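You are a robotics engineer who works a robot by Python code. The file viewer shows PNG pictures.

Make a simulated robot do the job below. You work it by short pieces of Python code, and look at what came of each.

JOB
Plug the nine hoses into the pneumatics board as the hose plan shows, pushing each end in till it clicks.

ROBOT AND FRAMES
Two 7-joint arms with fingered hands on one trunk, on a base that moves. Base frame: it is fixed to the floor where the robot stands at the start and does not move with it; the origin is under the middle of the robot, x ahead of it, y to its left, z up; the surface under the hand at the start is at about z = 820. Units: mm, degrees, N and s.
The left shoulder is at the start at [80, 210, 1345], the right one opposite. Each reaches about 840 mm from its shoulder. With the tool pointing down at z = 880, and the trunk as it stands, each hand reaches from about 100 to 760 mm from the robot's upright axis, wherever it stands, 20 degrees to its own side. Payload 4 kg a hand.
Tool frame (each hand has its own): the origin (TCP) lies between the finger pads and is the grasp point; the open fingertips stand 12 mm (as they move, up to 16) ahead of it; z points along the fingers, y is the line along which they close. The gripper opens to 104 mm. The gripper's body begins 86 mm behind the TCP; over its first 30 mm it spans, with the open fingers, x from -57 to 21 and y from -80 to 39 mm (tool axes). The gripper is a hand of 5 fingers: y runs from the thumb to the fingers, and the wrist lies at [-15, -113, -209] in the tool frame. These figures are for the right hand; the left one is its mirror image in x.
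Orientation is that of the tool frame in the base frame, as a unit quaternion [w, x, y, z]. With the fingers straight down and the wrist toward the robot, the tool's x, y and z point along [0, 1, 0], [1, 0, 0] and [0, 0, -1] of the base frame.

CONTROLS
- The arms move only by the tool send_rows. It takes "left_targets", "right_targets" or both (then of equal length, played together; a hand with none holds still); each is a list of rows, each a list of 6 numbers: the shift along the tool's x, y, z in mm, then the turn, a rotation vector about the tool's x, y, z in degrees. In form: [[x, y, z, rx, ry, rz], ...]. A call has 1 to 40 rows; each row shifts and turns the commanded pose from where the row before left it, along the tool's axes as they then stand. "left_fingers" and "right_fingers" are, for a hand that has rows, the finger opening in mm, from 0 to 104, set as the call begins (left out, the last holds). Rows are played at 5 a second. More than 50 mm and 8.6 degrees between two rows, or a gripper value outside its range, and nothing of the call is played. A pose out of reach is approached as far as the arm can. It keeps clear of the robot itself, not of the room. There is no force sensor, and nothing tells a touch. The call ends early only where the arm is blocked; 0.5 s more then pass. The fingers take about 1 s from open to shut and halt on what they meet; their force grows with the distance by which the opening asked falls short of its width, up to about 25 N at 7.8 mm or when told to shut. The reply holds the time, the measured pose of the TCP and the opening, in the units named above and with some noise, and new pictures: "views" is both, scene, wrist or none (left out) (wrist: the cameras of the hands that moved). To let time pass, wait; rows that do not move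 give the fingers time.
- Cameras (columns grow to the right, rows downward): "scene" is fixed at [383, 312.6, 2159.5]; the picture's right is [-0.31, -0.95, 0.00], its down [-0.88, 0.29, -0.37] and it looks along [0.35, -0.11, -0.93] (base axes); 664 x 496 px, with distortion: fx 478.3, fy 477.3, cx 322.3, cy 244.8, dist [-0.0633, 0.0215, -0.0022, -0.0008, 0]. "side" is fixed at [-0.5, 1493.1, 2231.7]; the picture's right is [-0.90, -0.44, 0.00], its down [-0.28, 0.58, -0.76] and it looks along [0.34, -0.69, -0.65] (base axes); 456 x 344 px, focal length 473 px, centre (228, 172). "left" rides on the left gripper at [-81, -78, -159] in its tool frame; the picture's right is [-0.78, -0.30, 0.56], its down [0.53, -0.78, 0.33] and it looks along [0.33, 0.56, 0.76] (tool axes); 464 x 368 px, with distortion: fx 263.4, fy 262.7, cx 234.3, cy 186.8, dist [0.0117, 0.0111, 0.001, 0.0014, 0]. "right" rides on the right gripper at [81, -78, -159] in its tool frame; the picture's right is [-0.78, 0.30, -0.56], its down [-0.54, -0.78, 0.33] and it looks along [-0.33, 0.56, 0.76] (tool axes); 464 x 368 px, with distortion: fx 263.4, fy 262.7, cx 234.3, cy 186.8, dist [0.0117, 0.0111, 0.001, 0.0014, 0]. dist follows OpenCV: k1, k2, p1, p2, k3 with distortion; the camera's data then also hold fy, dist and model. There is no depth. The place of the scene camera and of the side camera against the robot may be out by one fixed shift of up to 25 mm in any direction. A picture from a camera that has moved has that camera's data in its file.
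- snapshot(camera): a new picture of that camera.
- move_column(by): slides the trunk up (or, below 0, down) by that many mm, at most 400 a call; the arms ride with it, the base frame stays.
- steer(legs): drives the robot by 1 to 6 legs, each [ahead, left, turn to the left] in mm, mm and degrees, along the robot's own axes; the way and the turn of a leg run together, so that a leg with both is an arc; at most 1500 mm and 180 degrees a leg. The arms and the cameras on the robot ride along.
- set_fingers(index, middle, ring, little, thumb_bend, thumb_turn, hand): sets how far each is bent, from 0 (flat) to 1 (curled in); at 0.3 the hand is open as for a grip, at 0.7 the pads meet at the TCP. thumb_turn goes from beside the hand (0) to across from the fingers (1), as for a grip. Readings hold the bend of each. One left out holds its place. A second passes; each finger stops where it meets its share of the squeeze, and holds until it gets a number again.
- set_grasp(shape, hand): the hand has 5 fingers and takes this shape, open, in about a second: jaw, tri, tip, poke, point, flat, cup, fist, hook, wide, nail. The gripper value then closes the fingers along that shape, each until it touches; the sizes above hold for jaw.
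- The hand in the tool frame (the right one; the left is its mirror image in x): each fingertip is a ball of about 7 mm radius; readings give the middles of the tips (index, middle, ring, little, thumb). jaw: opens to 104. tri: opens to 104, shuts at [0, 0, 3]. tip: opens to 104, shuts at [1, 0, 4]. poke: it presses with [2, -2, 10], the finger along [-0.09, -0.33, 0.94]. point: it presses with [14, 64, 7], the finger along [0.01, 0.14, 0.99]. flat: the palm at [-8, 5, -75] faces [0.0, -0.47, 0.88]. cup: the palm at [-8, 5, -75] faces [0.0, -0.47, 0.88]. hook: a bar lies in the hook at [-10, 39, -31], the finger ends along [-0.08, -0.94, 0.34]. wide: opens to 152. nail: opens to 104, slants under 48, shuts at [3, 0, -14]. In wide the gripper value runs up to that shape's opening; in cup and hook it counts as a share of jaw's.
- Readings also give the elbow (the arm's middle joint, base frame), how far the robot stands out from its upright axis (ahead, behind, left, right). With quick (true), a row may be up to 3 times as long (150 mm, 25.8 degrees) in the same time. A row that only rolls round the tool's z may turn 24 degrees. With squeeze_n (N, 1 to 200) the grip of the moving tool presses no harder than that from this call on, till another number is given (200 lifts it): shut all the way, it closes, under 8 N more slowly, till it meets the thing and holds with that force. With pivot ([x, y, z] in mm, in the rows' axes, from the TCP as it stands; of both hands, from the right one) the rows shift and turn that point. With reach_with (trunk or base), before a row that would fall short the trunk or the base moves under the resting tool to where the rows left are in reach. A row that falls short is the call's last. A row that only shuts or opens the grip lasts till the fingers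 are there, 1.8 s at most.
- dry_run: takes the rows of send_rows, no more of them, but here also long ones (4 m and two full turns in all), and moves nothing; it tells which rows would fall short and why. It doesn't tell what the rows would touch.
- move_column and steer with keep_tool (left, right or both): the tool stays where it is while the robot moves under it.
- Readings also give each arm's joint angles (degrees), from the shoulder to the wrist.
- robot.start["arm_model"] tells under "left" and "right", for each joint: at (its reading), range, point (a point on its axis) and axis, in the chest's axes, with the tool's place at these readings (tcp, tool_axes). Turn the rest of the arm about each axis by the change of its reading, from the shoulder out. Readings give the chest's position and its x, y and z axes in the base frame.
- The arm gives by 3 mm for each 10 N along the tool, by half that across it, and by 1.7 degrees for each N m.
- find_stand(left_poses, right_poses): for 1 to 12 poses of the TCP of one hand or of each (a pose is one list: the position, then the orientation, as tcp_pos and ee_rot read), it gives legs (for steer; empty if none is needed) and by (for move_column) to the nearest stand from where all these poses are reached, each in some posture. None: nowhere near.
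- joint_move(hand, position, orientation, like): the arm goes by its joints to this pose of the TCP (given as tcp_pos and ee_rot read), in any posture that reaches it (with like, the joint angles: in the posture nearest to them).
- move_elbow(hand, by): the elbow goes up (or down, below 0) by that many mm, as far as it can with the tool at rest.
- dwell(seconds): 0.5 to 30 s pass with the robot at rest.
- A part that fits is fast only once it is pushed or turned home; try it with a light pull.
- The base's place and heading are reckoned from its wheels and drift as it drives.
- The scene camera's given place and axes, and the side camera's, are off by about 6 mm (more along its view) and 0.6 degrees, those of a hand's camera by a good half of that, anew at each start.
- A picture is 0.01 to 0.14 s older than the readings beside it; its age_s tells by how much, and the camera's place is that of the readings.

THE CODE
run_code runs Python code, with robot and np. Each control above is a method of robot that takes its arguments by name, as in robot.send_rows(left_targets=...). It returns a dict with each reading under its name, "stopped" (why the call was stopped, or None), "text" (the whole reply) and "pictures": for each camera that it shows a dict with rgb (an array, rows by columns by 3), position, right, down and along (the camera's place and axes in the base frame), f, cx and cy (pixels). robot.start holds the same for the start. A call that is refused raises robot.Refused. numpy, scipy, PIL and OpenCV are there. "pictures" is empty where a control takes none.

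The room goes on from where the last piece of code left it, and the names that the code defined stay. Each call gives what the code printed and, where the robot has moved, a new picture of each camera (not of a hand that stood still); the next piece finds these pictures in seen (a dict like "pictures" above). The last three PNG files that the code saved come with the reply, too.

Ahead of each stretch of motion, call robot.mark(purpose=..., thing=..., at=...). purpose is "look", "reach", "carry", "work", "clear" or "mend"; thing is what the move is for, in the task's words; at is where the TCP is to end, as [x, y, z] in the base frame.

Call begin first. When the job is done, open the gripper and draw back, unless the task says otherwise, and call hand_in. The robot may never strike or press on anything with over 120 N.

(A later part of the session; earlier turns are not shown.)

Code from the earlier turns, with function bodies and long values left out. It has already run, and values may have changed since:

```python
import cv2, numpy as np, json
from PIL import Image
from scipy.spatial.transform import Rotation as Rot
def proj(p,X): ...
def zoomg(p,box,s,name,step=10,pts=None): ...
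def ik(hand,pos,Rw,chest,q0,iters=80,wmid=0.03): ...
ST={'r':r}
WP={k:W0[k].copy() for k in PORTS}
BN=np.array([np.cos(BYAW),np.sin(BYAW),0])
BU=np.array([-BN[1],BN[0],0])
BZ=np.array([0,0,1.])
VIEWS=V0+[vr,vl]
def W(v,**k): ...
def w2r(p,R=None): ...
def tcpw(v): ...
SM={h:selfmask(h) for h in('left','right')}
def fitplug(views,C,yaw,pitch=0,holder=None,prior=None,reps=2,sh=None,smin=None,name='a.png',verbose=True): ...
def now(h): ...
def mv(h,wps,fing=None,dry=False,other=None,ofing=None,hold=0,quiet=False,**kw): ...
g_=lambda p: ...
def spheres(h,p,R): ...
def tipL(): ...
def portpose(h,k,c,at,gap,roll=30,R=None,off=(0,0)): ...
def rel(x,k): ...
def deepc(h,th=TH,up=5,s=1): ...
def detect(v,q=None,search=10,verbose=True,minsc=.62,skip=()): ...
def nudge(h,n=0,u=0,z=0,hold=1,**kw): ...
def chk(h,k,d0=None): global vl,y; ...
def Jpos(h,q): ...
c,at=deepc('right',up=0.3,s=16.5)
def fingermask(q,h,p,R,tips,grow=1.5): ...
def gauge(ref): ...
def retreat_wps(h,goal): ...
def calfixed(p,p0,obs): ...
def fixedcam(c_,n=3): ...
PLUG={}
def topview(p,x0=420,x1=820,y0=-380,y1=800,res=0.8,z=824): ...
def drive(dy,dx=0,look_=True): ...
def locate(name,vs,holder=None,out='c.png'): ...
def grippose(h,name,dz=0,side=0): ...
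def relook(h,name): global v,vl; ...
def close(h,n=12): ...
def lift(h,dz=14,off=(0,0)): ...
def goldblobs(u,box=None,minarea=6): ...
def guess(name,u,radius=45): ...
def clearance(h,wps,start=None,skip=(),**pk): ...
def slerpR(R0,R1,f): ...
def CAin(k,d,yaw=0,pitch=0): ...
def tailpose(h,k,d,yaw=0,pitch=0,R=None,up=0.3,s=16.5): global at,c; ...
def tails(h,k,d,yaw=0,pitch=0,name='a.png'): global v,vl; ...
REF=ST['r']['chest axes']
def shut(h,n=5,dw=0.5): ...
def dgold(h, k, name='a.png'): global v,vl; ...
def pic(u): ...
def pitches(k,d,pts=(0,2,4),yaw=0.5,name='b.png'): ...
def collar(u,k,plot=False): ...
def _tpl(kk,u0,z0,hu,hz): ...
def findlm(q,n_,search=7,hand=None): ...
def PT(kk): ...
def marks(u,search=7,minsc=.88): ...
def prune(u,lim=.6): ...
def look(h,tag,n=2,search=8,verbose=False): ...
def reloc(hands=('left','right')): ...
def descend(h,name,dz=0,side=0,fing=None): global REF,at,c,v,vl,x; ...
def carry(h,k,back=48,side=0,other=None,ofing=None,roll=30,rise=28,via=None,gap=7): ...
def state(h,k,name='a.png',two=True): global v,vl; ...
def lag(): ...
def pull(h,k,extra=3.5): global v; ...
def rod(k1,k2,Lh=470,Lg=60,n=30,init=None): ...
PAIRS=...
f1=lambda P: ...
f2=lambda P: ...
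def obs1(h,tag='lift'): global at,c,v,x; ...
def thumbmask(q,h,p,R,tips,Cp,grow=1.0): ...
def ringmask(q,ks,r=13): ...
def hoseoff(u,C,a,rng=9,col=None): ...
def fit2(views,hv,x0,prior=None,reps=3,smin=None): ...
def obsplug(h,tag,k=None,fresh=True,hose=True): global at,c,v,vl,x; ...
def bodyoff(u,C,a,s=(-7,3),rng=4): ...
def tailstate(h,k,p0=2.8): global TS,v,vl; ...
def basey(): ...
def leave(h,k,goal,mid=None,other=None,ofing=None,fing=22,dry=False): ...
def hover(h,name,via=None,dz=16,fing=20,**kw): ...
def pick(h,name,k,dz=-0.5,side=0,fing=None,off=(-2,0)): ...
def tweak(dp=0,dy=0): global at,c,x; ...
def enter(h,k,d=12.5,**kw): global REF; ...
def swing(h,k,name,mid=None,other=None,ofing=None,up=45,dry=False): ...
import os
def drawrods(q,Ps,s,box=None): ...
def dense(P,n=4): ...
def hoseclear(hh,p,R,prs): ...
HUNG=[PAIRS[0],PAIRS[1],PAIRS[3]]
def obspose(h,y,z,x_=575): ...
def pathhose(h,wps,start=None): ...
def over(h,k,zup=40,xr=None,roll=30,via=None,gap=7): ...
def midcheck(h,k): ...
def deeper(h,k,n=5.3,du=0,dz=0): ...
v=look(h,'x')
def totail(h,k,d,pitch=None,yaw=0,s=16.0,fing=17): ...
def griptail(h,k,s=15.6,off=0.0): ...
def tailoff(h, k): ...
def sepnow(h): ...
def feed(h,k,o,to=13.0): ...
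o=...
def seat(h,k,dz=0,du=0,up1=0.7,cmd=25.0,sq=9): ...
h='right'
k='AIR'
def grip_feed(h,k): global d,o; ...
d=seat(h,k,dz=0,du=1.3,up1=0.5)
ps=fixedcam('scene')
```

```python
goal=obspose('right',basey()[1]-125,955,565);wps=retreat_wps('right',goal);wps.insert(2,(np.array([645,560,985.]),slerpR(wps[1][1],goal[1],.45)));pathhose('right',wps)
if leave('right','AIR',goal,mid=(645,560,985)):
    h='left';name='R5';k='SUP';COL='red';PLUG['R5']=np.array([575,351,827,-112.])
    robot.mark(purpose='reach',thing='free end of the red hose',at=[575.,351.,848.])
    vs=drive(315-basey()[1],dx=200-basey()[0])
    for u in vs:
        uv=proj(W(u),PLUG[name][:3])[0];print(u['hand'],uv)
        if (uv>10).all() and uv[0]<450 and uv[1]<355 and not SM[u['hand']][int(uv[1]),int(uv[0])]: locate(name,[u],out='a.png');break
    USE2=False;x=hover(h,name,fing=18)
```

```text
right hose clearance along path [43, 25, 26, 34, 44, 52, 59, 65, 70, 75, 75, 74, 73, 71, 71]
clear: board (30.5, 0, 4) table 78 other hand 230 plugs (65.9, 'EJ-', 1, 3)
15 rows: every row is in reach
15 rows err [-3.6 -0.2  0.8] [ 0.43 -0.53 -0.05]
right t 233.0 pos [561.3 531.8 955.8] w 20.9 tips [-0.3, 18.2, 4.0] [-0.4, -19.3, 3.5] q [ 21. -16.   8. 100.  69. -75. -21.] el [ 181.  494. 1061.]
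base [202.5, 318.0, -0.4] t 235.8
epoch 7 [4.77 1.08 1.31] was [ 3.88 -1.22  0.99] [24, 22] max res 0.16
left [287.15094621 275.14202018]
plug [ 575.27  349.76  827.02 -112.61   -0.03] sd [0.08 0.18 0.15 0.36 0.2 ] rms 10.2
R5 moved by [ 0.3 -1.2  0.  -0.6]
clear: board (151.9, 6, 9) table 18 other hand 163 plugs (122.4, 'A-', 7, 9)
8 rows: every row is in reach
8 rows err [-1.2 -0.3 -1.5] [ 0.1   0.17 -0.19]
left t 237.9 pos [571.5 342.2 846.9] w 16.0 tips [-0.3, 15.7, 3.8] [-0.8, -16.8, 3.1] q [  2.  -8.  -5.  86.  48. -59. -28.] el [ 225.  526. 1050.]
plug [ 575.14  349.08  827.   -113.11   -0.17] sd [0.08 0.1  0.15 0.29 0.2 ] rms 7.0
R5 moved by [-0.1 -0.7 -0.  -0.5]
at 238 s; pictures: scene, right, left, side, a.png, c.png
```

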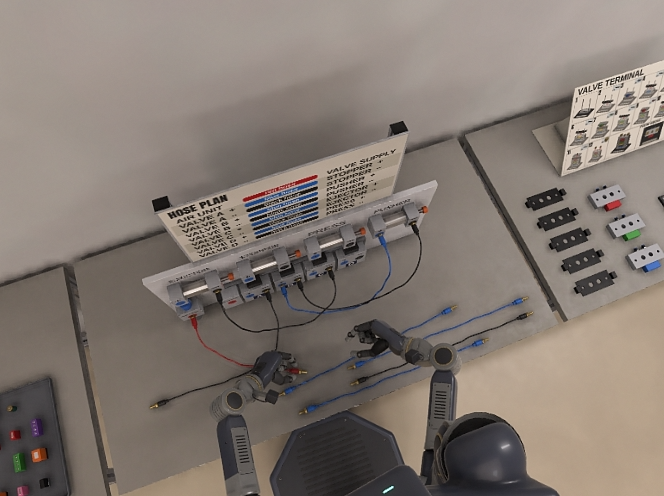

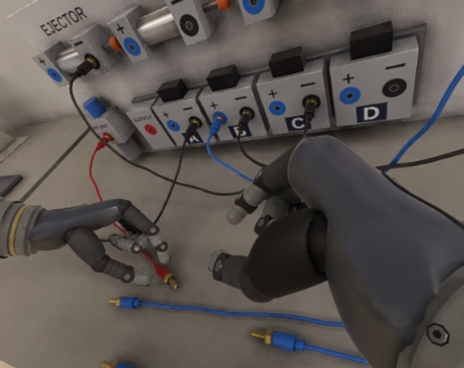

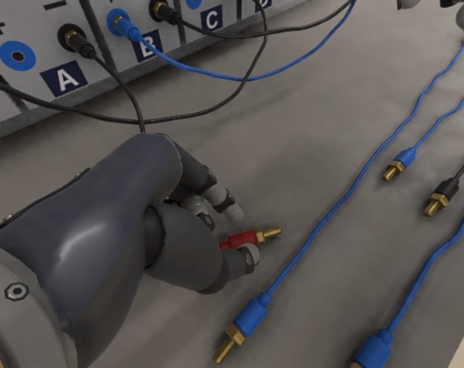

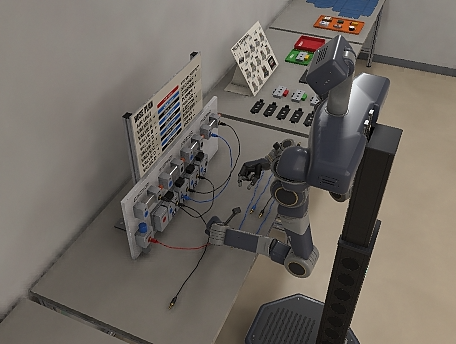

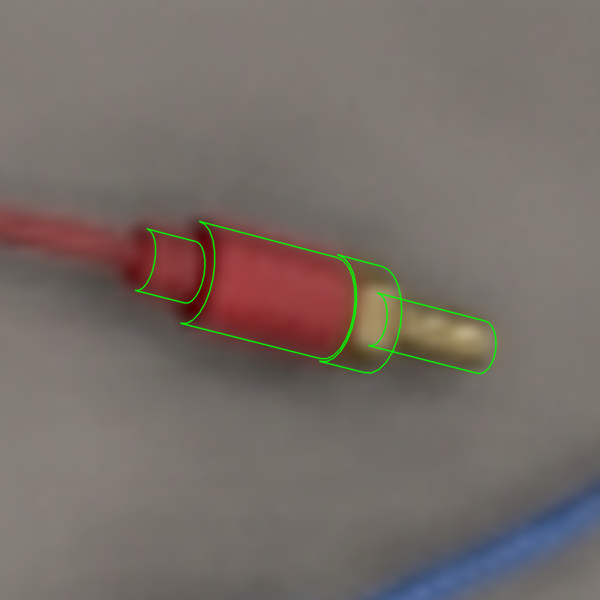

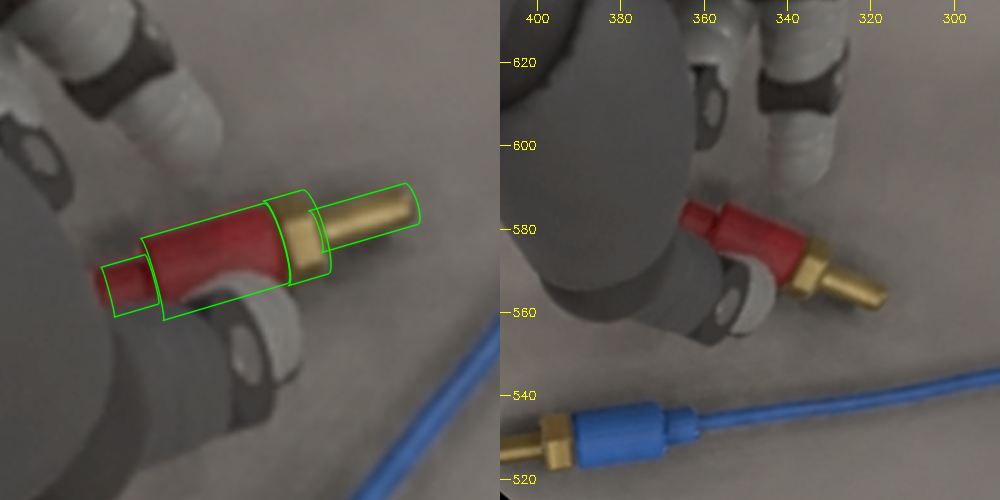

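```python
ok=pick(h,name,k,dz=-0.9,off=(0,2))
if ok:
    p,R=portpose(h,k,c,at,7);p0,R0=now(h)
    wps=[(p0+[2,14,26],slerpR(R0,R,.08)),(np.array([595,440,900.]),slerpR(R0,R,.55)),(p-BN*95+BU*22+[0,0,0],slerpR(R0,R,.92)),(p-BN*25+BU*6,R),(p,R)]
    pathhose(h,wps);cl=clearance(h,wps);d_=mv(h,wps,dry=True)
zoomg(g_(v),(100,80,200,160),8,'a.png',step=0)
```

```text
3 rows err [0.1 1.3 1.5] [ 0.27 -0.2   0.07]
left t 239.0 pos [572.7 343.  833. ] w 16.2 tips [-0.3, 15.7, 3.8] [-1.6, -17.4, 2.5] q [  2.  -7.  -5.  83.  49. -57. -30.] el [ 229.  529. 1048.]
tilt x1e4: 3  side -1 [204.0, 317.6, 1344.4]
tcp [ 0.4 -0.1  2.2] z 833.7
plug [ 575.56  348.17  827.02 -113.62   -0.25] sd [0.07 0.08 0.15 0.22 0.19] rms 8.1
in hand [ 1.  -0.3  7.4] theta 35.2 yaw -0.7 below tips 4.6 ahead 0.8 side 0.5 sep 33.1
NOT CLOSING
at 239 s; pictures: scene, left, side, c.png, a.png
```

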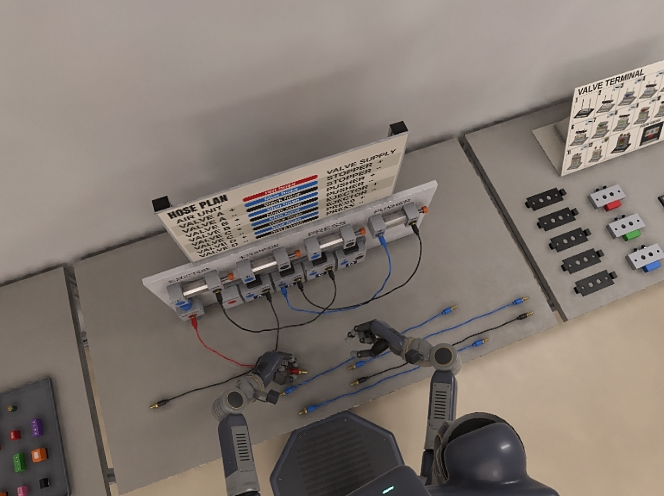

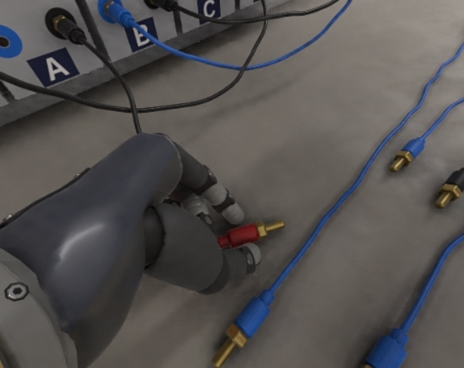

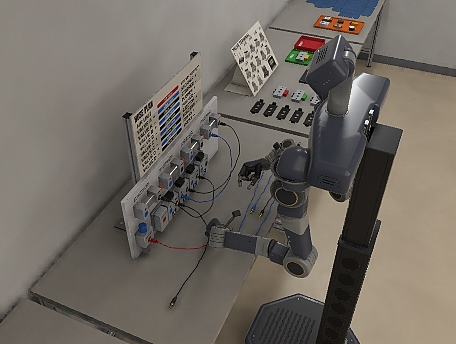

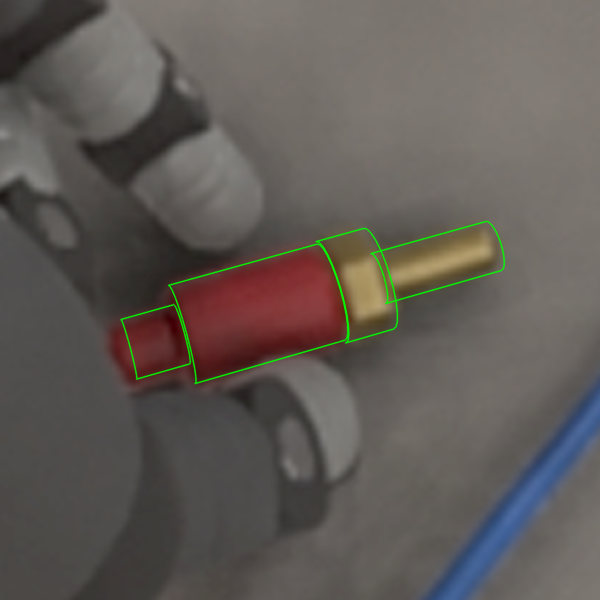

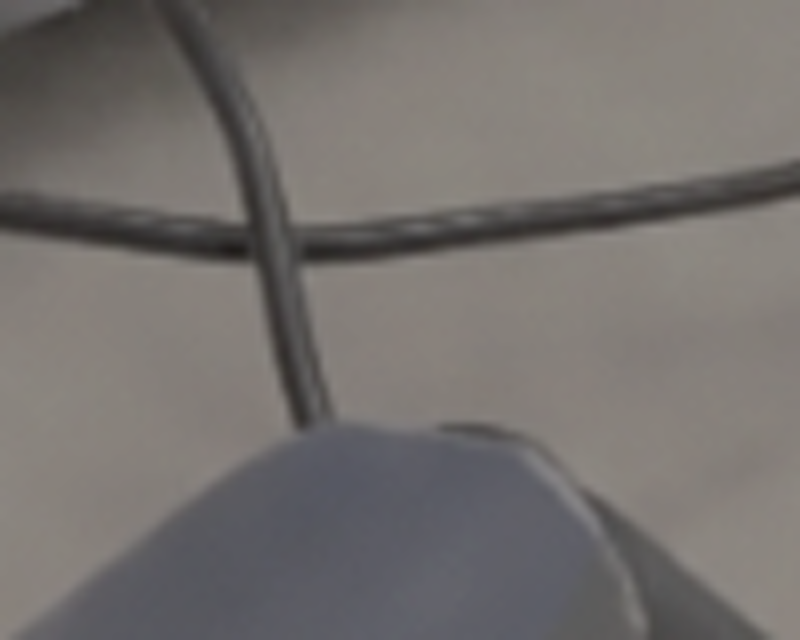

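```python
def sizeb(u,name):
    x_=fitplug([u],PLUG[name][:3],PLUG[name][3],holder=[u],prior=lambda x:np.array([x[4]/.2]),name=None,verbose=False,reps=3);pw,Rw=tcpw(u)
    print(name,u['t'],'tcp z %.1f plug z by size %.1f -> tcp above plug %.1f'%(pw[2],x_[2],pw[2]-x_[2]),'reading',u['tcp'][2],np.round(u['dv'],1),len(u['obs']))
D=[u for u in VIEWS if u['tag']=='down' and u['t']>100]
for u,nm in zip(D,['R2','R1','L2','L3','R4','L5','R5']): sizeb(u,nm)
v=look(h,'down2',6);sizeb(v,'R5')
```

```text
R2 103.5 tcp z 832.8 plug z by size 828.3 -> tcp above plug 4.4 reading 832.1 [-0.9  1.4 -0.8 -0.1  0.1 -0. ] 9
R1 121.1 tcp z 831.9 plug z by size 826.9 -> tcp above plug 5.0 reading 832.2 [0. 0. 0. 0. 0. 0.] 0
L2 144.3 tcp z 832.9 plug z by size 832.1 -> tcp above plug 0.8 reading 832.2 [ 0.5 -1.2  0.9 -0.  -0.  -0. ] 1
L3 162.4 tcp z 832.9 plug z by size 833.6 -> tcp above plug -0.7 reading 832.3 [ 0.1 -0.5  0.7 -0.  -0.  -0. ] 1
R4 187.1 tcp z 832.6 plug z by size 828.5 -> tcp above plug 4.1 reading 832.1 [-1.1  2.3  0.1  0.   0.   0. ] 3
L5 214.9 tcp z 832.0 plug z by size 824.8 -> tcp above plug 7.1 reading 831.5 [-0.4  0.3 -1.1  0.   0.   0. ] 2
R5 239.0 tcp z 833.7 plug z by size 827.3 -> tcp above plug 6.4 reading 833.0 [-0.8  1.9 -0.5 -0.1  0.   0.1] 2
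R5 239.0 tcp z 833.7 plug z by size 827.2 -> tcp above plug 6.5 reading 833.0 [-0.8  1.9 -0.5 -0.1  0.   0.1] 2
at 239 s; pictures: none, as the robot has not moved
```

```python
def pick(h,name,k,dz=-0.9,side=0,fing=None,off=(-2,0),down=True):
    if down: descend(h,name,dz,side,fing)
    m=(v['tips'][0]+v['tips'][4])/2;sg=1 if h=='right' else -1;dn=np.array([-sg*at[2],0,sg*at[0]])
    zz=(now(h)[0][2]+ST['r'][h+'_tcp_pos'][2])/2;print('height',round(zz,1))
    if abs((c-m)@at)>2.5 or abs((c-m)[1])>2.8 or zz>835: print('NOT CLOSING');return False
    if zz>832.7: nudge(h,z=831.9-zz,hold=0,quiet=True);gauge(REF)
    shut(h,5);sep=sepnow(h)
    if sep<22.5: print('BAD GRIP',sep);return False
    robot.mark(purpose='carry',thing=COL+' hose end to '+k,at=[float(t) for t in w2r(WP[k]-BN*45)])
    lift(h,14,off=off);obs1(h);return True
ok=pick(h,name,k,off=(0,2),down=False)
if ok:
    p,R=portpose(h,k,c,at,7);p0,R0=now(h)
    wps=[(p0+[2,14,26],slerpR(R0,R,.08)),(np.array([595,440,900.]),slerpR(R0,R,.55)),(p-BN*95+BU*22+[0,0,0],slerpR(R0,R,.92)),(p-BN*25+BU*6,R),(p,R)]
    pathhose(h,wps);cl=clearance(h,wps);d_=mv(h,wps,dry=True)
```

```text
height 833.3
1 rows err [-0.1  1.4  0.6] [ 0.32 -0.29 -0.13]
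tilt x1e4: 5  side -2 [202.6, 316.6, 1344.2]
left t 241.0 pos [573.  342.6 832.7] w 5.6 tips [-0.4, 10.8, 5.2] [-2.2, -11.8, 4.1] q [  2.  -7.  -5.  83.  49. -56. -30.] el [ 229.  529. 1048.]
[0.65, 0.97, 0.99, 1.0, 0.68, 1.0]
3 rows err [ 1.9 -1.2 -2.3] [0.01 0.18 0.01]
left t 242.2 pos [574.9 343.4 844.4] w 6.5 tips [-1.0, 11.7, 5.6] [-1.3, -11.0, 3.6] q [  2.  -7.  -5.  86.  48. -58. -28.] el [ 227.  527. 1049.]
plug [ 577.32  350.74  839.21 -115.03   -0.86] sd [0.14 0.15 0.29 0.4  0.36] rms 7.5
in hand [0.8 0.3 6. ] theta 35.6 yaw -2.0 below tips 2.3 ahead -0.8 side -0.1 sep 22.7
left hose clearance along path [23, 27, 31, 37, 44, 53, 60, 65, 68, 70, 73, 70, 67, 62, 57, 51, 43, 16, 17, 12]
clear: board (32.0, 19, 4) table 19 other hand 167 plugs (51.0, 'EJ-', 19, 17)
20 rows: every row is in reach
at 242 s; pictures: scene, left, side, c.png
```

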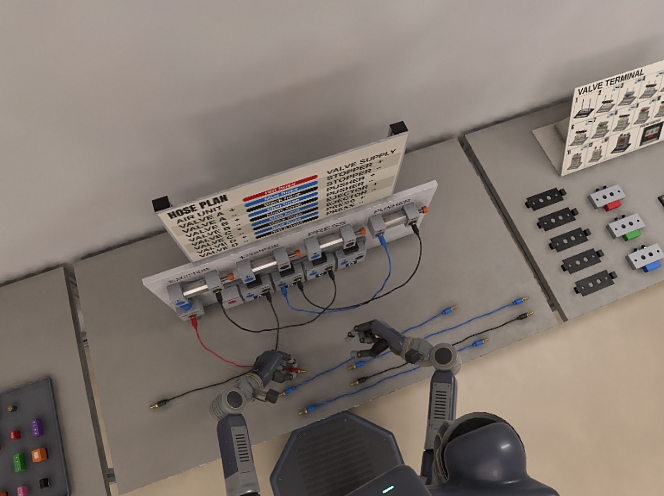

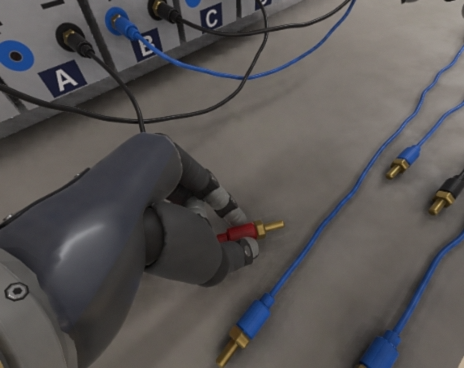

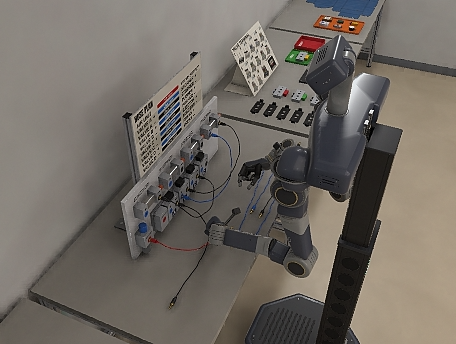

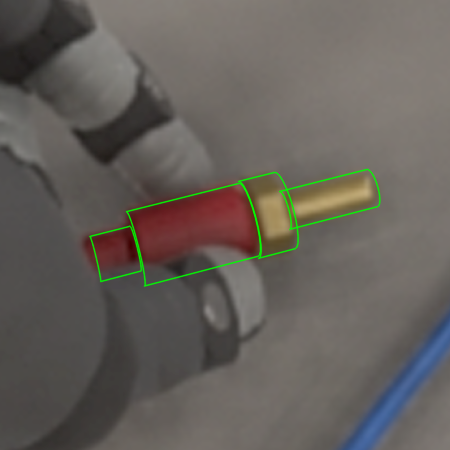

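```python
c_keep,at_keep=c.copy(),at.copy();obsplug(h,'lift2');print(ST['r']['left_gripper_width'],ST['r']['left_bend'],len(v['obs']),np.round(v['dv'],1))
```

```text
body only: yaw -117.1 pitch -2.9 | hose line: score 0.47 offset -0.2 slope 0.00
in hand [ 0.3 -0.2  4.5] theta 37.5 yaw -1.7 below tips 0.8 ahead -1.2 side -0.6 sep 22.7 sd [0.1 0.1 0.2 0.3 0.6]
6.5 [0.64, 0.97, 0.99, 1.0, 0.68, 1.0] 2 [-1.   2.6 -0.4 -0.   0.   0.1]
at 242 s; pictures: c.png
```

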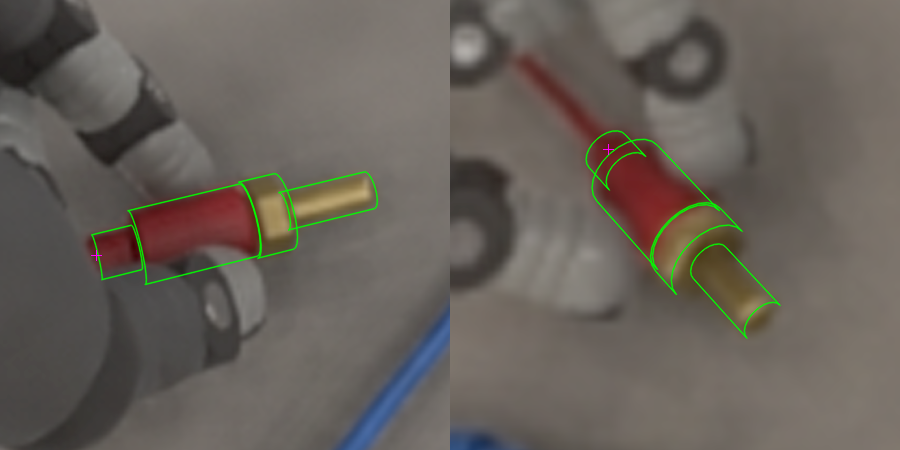

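```python
c,at=c_keep,at_keep;mv(h,wps,vmm=28);obsplug(h,'pre',k)
```

```text
21 rows err [-0.5  1.4  2. ] [-0.   -0.1   0.09]
left t 247.0 pos [749.  446.7 912.8] w 4.1 tips [-1.0, 11.7, 5.6] [-2.3, -11.6, 4.4] q [ 29.  24. -64.  84.  -4. -80. 149.] el [ 376.  600. 1067.]
body only: yaw -45.3 pitch 26.0 | hose line: score 0.35 offset -0.4 slope 0.18
in hand [-1.6  7.6  6.3] theta 25.7 yaw -67.9 below tips 0.5 ahead -6.8 side 7.6 sep 23.3 sd [0.1 0.1 0.2 1.3 0.7]
SUP tip: depth -24.4 left -16.6 up 14.2 | yaw -62.1 pitch 31.1
at 247 s; pictures: scene, left, side, c.png
```

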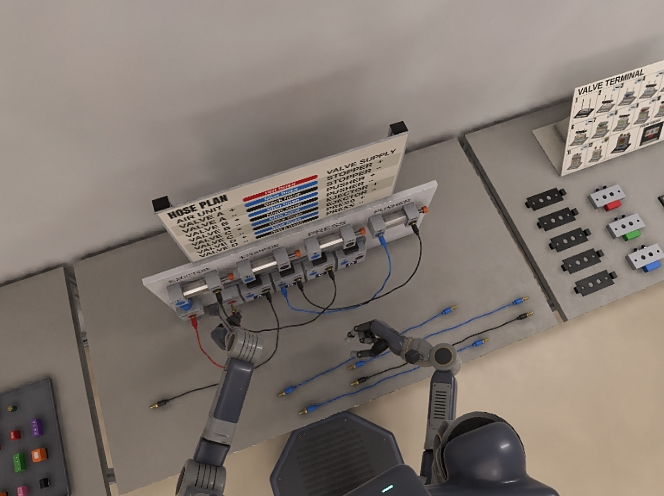

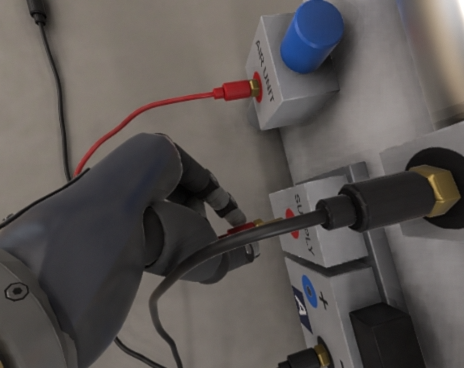

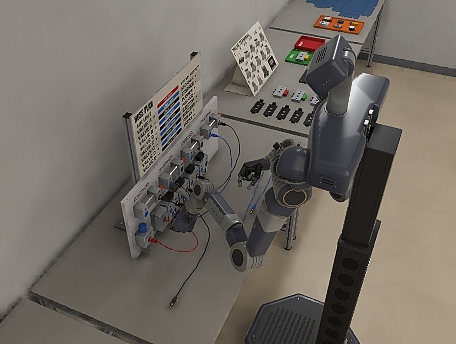

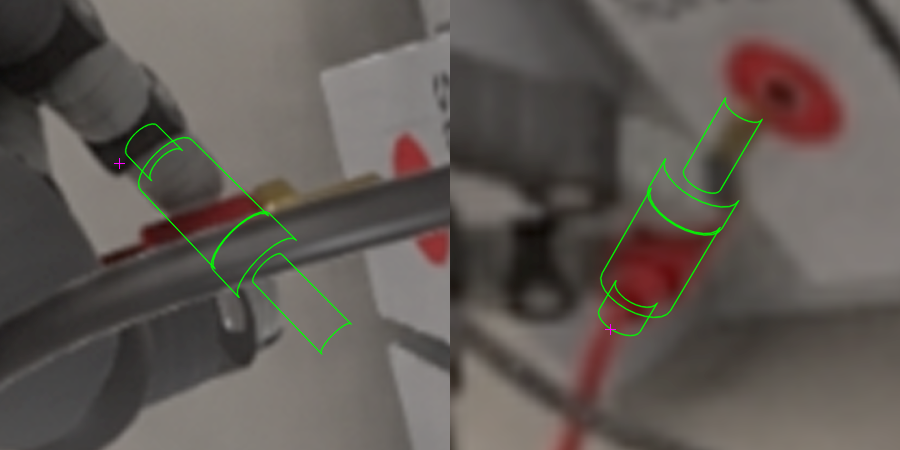

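```python
c,at=c_keep.copy(),at_keep.copy();p0,R0=now(h);Cw=p0+R0@c;Rr=Rot.from_rotvec(BN*np.radians(-8.5)).as_matrix();R=Rr@R0;p=Cw-R@c-BZ*1.0
robot.mark(purpose='carry',thing='red hose end to SUPPLY',at=[float(t) for t in w2r(p)])
d_=mv(h,[(p,R)],dry=True);mv(h,[(p,R)],vdeg=5,ease=False);obsplug(h,'pre',k)
```

```text
2 rows: every row is in reach
2 rows err [-0.6 -1.5  0.4] [0.13 0.2  0.13]
left t 247.8 pos [749.4 446.1 909.5] w 4.0 tips [-1.0, 11.7, 5.6] [-2.3, -11.6, 4.4] q [ 34.  21. -61.  85.   2. -75. 144.] el [ 361.  596. 1062.]
body only: yaw 3.9 pitch -2.7 | hose line: score 0.38 offset -0.8 slope 0.24
in hand [ 0.5 -0.6  5.3] theta 35.4 yaw 2.8 below tips 1.5 ahead -1.6 side -0.7 sep 23.3 sd [0.1 0.1 0.1 0.3 0.5]
SUP tip: depth -7.0 left 2.4 up -1.7 | yaw 3.9 pitch -2.7
at 248 s; pictures: scene, left, side, c.png
```

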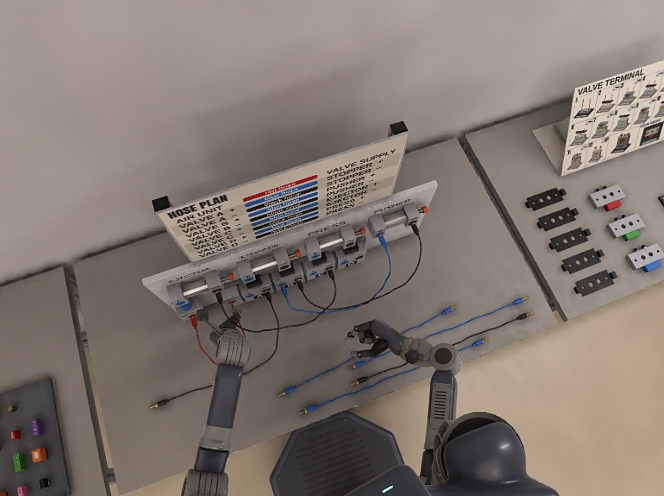

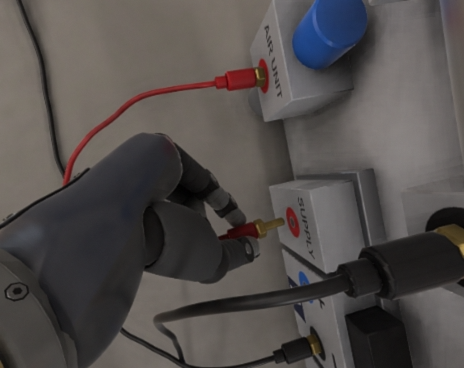

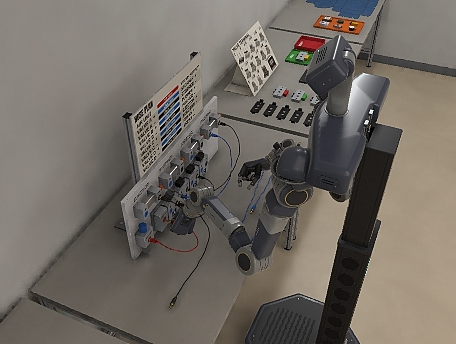

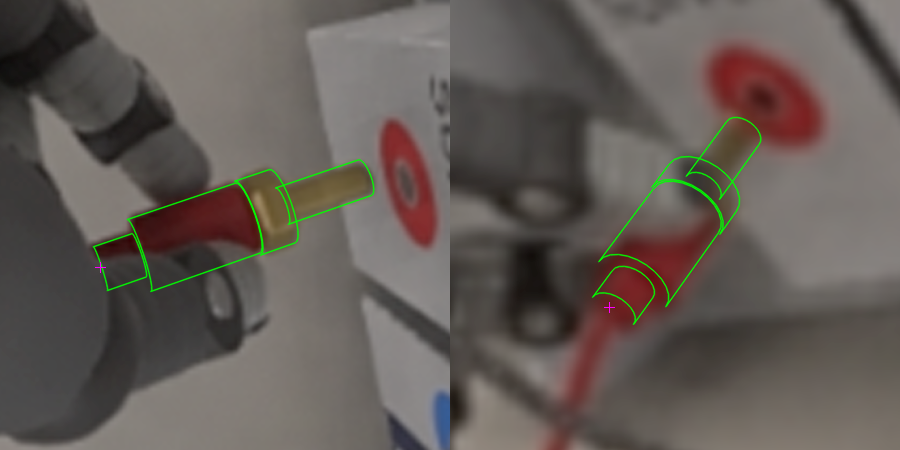

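```python
tweak(0.5);d=enter(h,k,7.8);os.replace('a.png','b.png')
if d>4.2: d=totail(h,k,d)
```

```text
6 rows err [-1.8 -0.9 -1.1] [0.05 0.04 0.26]
SUP depth 4.2 | tips behind centre -1.6 left 1.7 up 1.0 sep 25.0 tilt x1e4: 4  side 1 [204.0, 318.7, 1344.7]
  hose line score 0.37 -> tail up 1.4 (pitch -1.8) slope 0.26
at 249 s; pictures: scene, left, side, b.png
```

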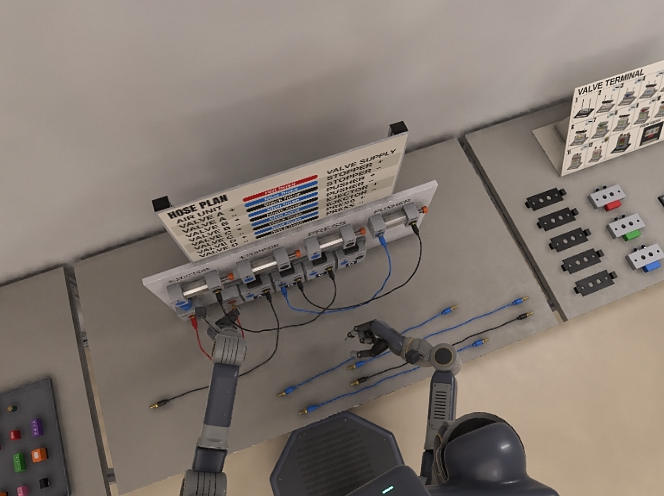

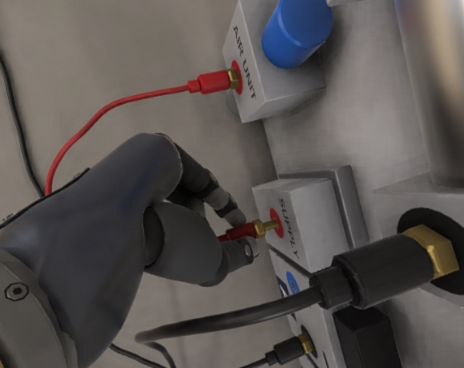

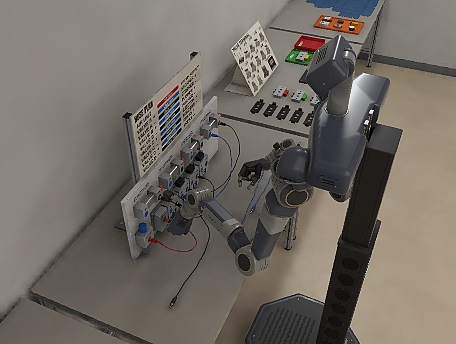

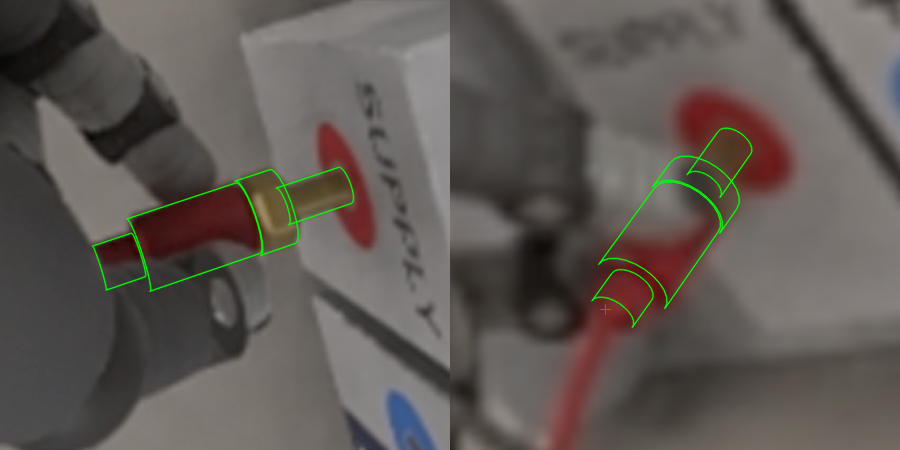

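```python
d=deeper(h,k,2.4,dz=-0.3)
if d>4.8: d=totail(h,k,d,pitch=3.5,yaw=1.5)
```

```text
1 rows err [ 0.9 -1.   0.3] [ 0.04 -0.   -0.07]
SUP depth 7.4 | tips behind centre -1.9 left 1.4 up -0.4 sep 23.2 tilt x1e4: 1  side 0 [204.3, 318.8, 1344.7]
  hose line score 0.38 -> tail up -0.8 (pitch 1.1) slope 0.24
SUP depth 7.6 yaw 0.9 pitch 2.3 (scores 0.54 0.39) | tips behind 15.9 left 0.6 up -0.2 -> off pinch plane 0.2 sep 33.4 | vs axis left -0.1 up -1.9 tilt x1e4: 0  side 2 [205.4, 318.2, 1343.6]
at 252 s; pictures: scene, left, side, a.png
```

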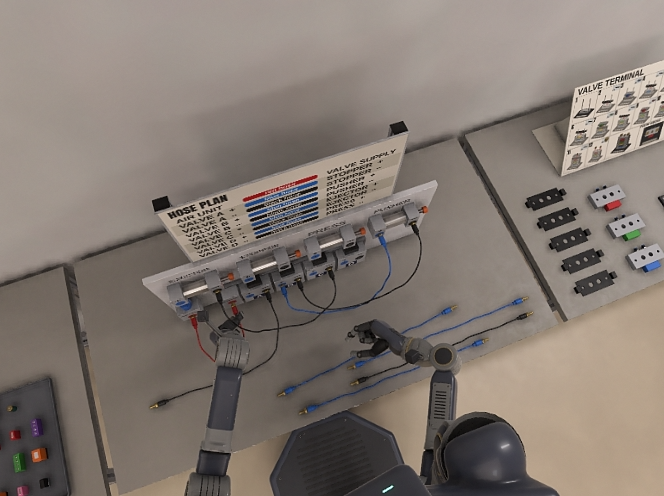

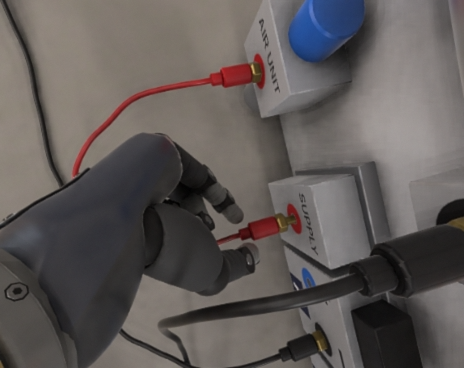

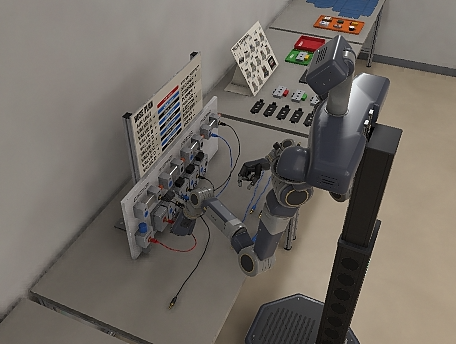

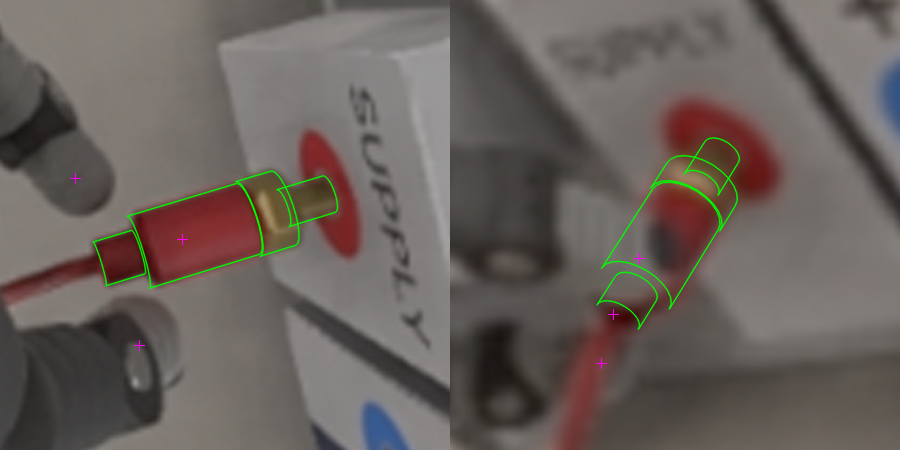

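```python
TS['l']=TS['l']+BZ*0.8;TS['yp'][1]+=1.0;ok=grip_feed(h,k)
```

```text
fix [ 0.3 -0.6 -0.6]
1 rows err [-0.5 -1.9  1.3] [-0.18  0.03  0.05]
SUP depth 7.8 | tips behind centre 15.0 left -1.3 up -2.3 sep 19.4 tilt x1e4: 0  side 1 [205.3, 318.3, 1343.6]
  hose line score 0.37 -> tail up -0.8 (pitch 1.1) slope 0.24
  tail off axis: left -1.4 up 0.1 (scores 0.54 0.35)
use [-1.  -1.6]
2 rows err [-2.   0.4  0.2] [-0.02  0.27  0.01]
SUP depth 9.3 | tips behind centre 14.0 left 0.5 up -1.3 sep 18.7 tilt x1e4: 9  side 0 [204.2, 318.9, 1344.3]
  hose line score 0.37 -> tail up 1.5 (pitch -2.0) slope 0.24
  tail off axis: left 0.5 up 0.6 (scores 0.54 0.37)
at 255 s; pictures: scene, left, side, a.png
```

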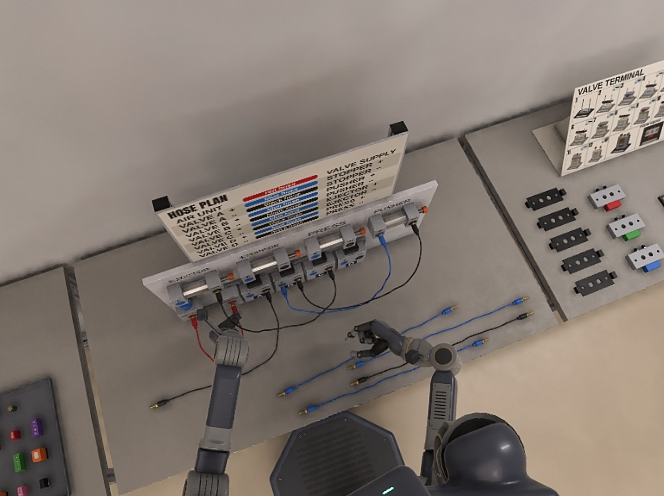

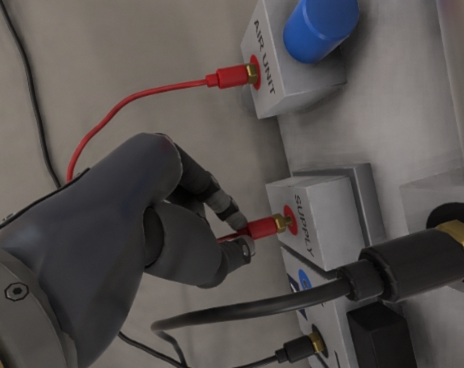

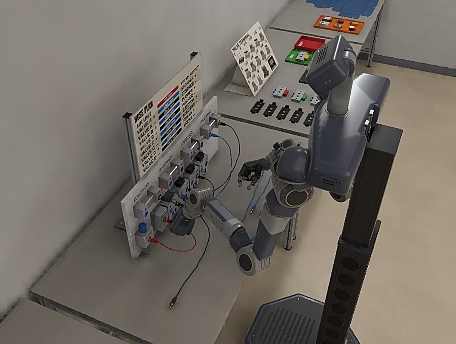

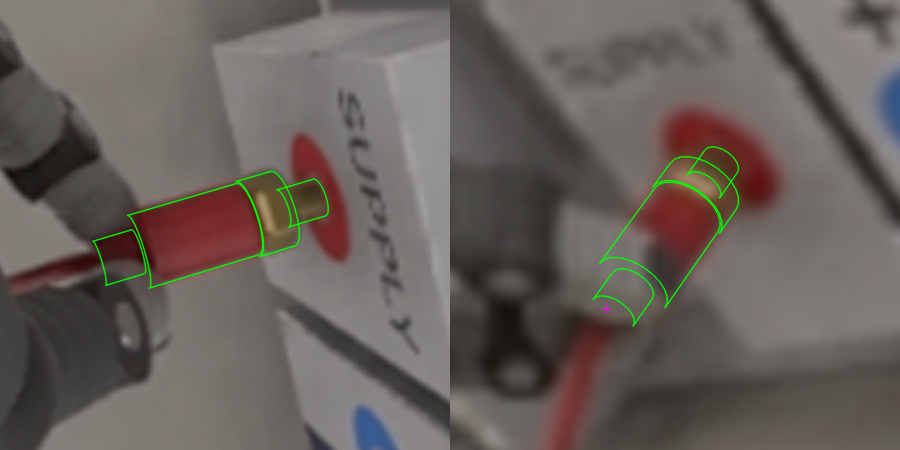

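```python
d=seat(h,k,dz=0.2,du=-0.4,up1=0.6)
if d>14.4: pull(h,k,3)
ps=fixedcam('scene');Image.fromarray(topview(ps,420,860,-380,820,0.9)).save('b.png')
```

```text
push 12.6 lateral [ 0.  -0.4  0.2]
SUP depth 15.4 | tips behind centre 13.7 left -0.2 up -0.9 sep 19.4 tilt x1e4: 31  side -3 [199.8, 318.4, 1344.5]
  hose line score 0.30 -> tail up 1.8 (pitch -2.9) slope 0.24
3 rows err [11.8  0.1  1.9] [-0.02 -0.89 -0.14]
after pull SUP 15.5 2 tilt x1e4: -10  side 1 [204.8, 317.8, 1343.6]
at 257 s; pictures: scene, left, side, a.png, b.png
```

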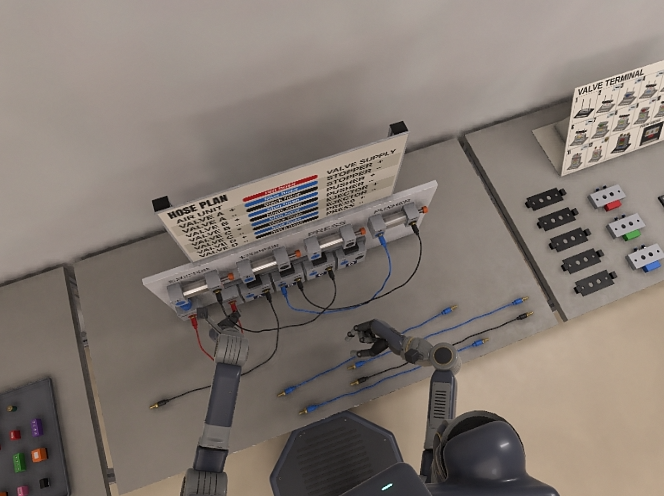

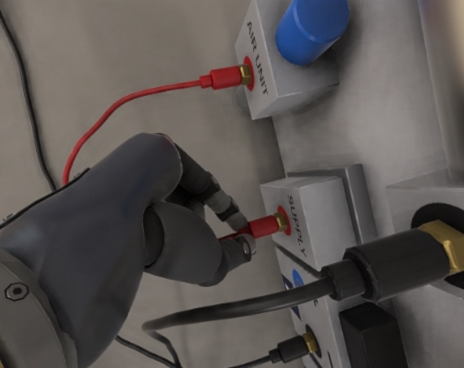

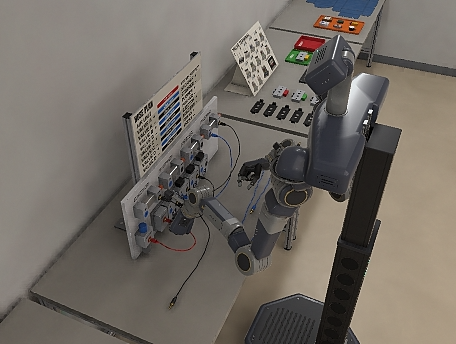

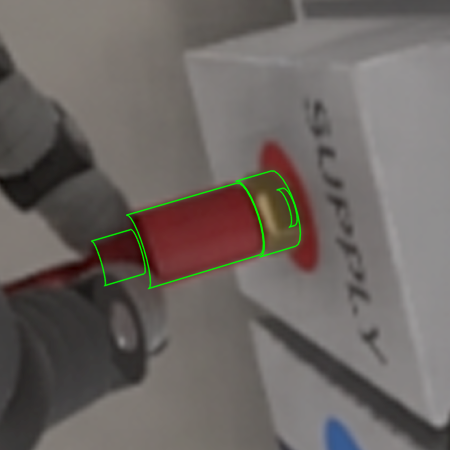

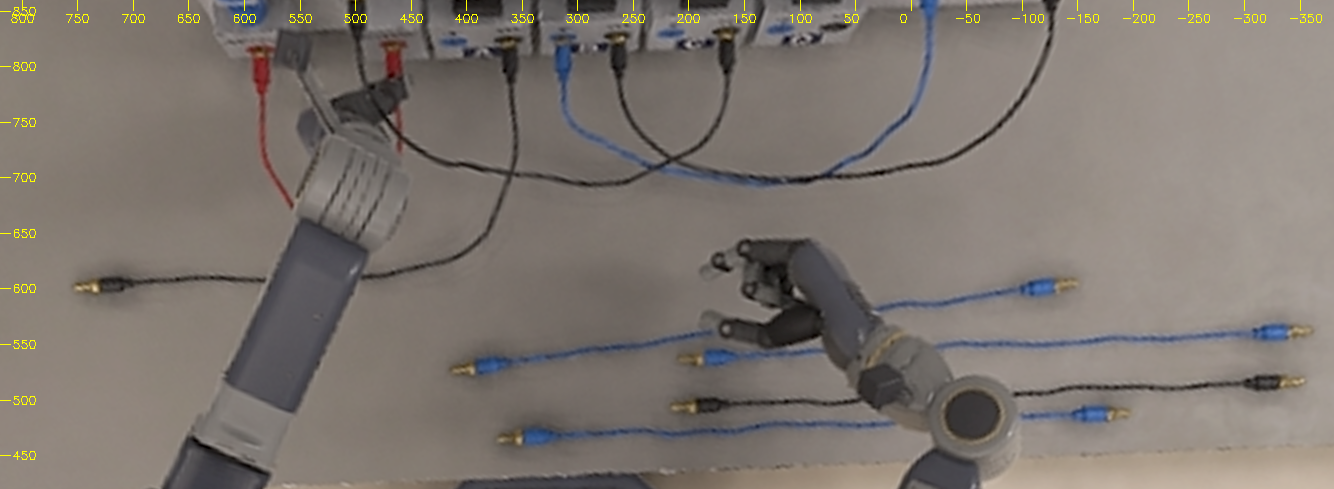

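```python
HUNG.append(PAIRS[8]);h='left';name='R6';k='C+';COL='blue';BY=-10;dy=BY-basey()[1]
p,R=grippose(h,name,0);goal=(p+[-14,-dy+10,95],R);p0,R0=now(h);w=retreat_wps(h,goal)
wps=[w[0],(p0-BN*42+BU*10+BZ*20,R0),(np.array([630,470,955.]),slerpR(R0,R,.25)),(np.array([585,340,950.]),slerpR(R0,R,.75)),goal]
ob=[obspose('right',basey()[1]-250,955,565)]
pathhose(h,wps);cl=clearance(h,wps,skip=('SUP',));d_=mv(h,wps,dry=True,other=ob)
ch=np.array(ST['r']['chest position'])+[0,dy,0];print(np.round(ik(h,*w2r(p,R),ch,ST['r']['left_joint angles'])[0]))
Xo,ro=spheres('right',*ob[0]);X,rad=spheres(h,*goal);print((np.linalg.norm(X[:,None]-Xo[None],axis=2)-rad[:,None]-ro[None]).min())
```

```text
left hose clearance along path [6, 14, 21, 26, 42, 53, 58, 55, 54, 56, 62, 65, 67, 71, 73, 74]
clear: board (30.3, 0, 4) table 75 other hand 21 plugs (53.0, 'EJ-', 0, 15)
16 rows: every row is in reach
[  9.  -3. -55.  78. -25. -31.  80.]
135.04180167882322
at 257 s; pictures: scene, side
```

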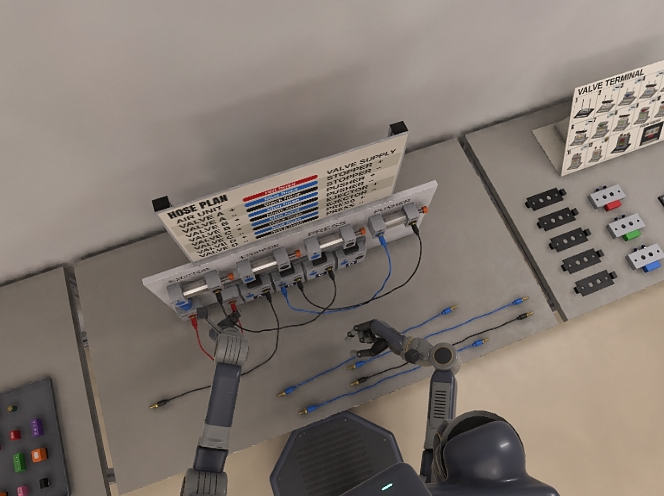

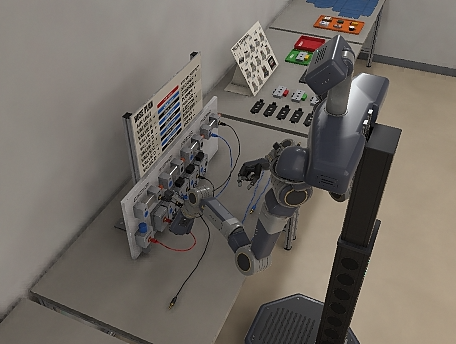

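```python
def tryloc(name,vs):
    for u in vs:
        uv=proj(W(u),PLUG[name][:3])[0]
        if (PLUG[name][:3]-W(u)['position'])@W(u)['along']>80 and (uv>22).all() and uv[0]<440 and uv[1]<345 and not SM[u['hand']][int(uv[1])-8:int(uv[1])+9,int(uv[0])-14:int(uv[0])+15].any():
            locate(name,[u],out='a.png');return True
    print('not seen',name)
ob=[obspose('right',basey()[1]-220,955,565)]
robot.mark(purpose='clear',thing='hose end in SUPPLY',at=[float(t) for t in w2r(goal[0])]);mv(h,wps,fing=22,other=ob)
robot.mark(purpose='reach',thing='right end of the second blue hose',at=[float(t) for t in w2r(p)])
vs=drive(BY-basey()[1],dx=200-basey()[0]);tryloc(name,vs);x=hover(h,name,fing=18)
```

```text
16 rows err [-2.8 -0.4  2. ] [-0.16  0.45  0.25]
left t 261.9 pos [577.6 214.6 929.4] w 21.2 tips [0.2, 18.3, 3.5] [-0.1, -18.5, 3.0] q [ 20. -10. -60.  99. -18. -46.  61.] el [ 218.  520. 1050.]
base [192.1, -15.5, -0.8] t 264.6
epoch 8 [12.56  4.81  1.55] was [12.42  0.93  1.31] [3, 13] max res 0.12
not seen R6
clear: board (176.8, 4, 3) table 18 other hand 103 plugs (153.6, 'PU-', 1, 3)
5 rows: every row is in reach
5 rows err [-0.2  1.4 -1.3] [ 0.22 -0.16  0.09]
left t 266.1 pos [ 585.8 -128.5  847.1] w 17.5 tips [-0.1, 15.6, 4.2] [-0.4, -17.4, 2.9] q [ 21.  -3. -65.  81. -22. -33.  75.] el [ 246.  206. 1045.]
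FEW LANDMARKS left []
plug [ 599.53 -116.56  826.98  -82.66   -0.09] sd [0.12 0.05 0.15 0.32 0.19] rms 5.8
R6 moved by [-1.7  0.6 -0.  -0. ]
at 266 s; pictures: scene, right, left, side, c.png
```

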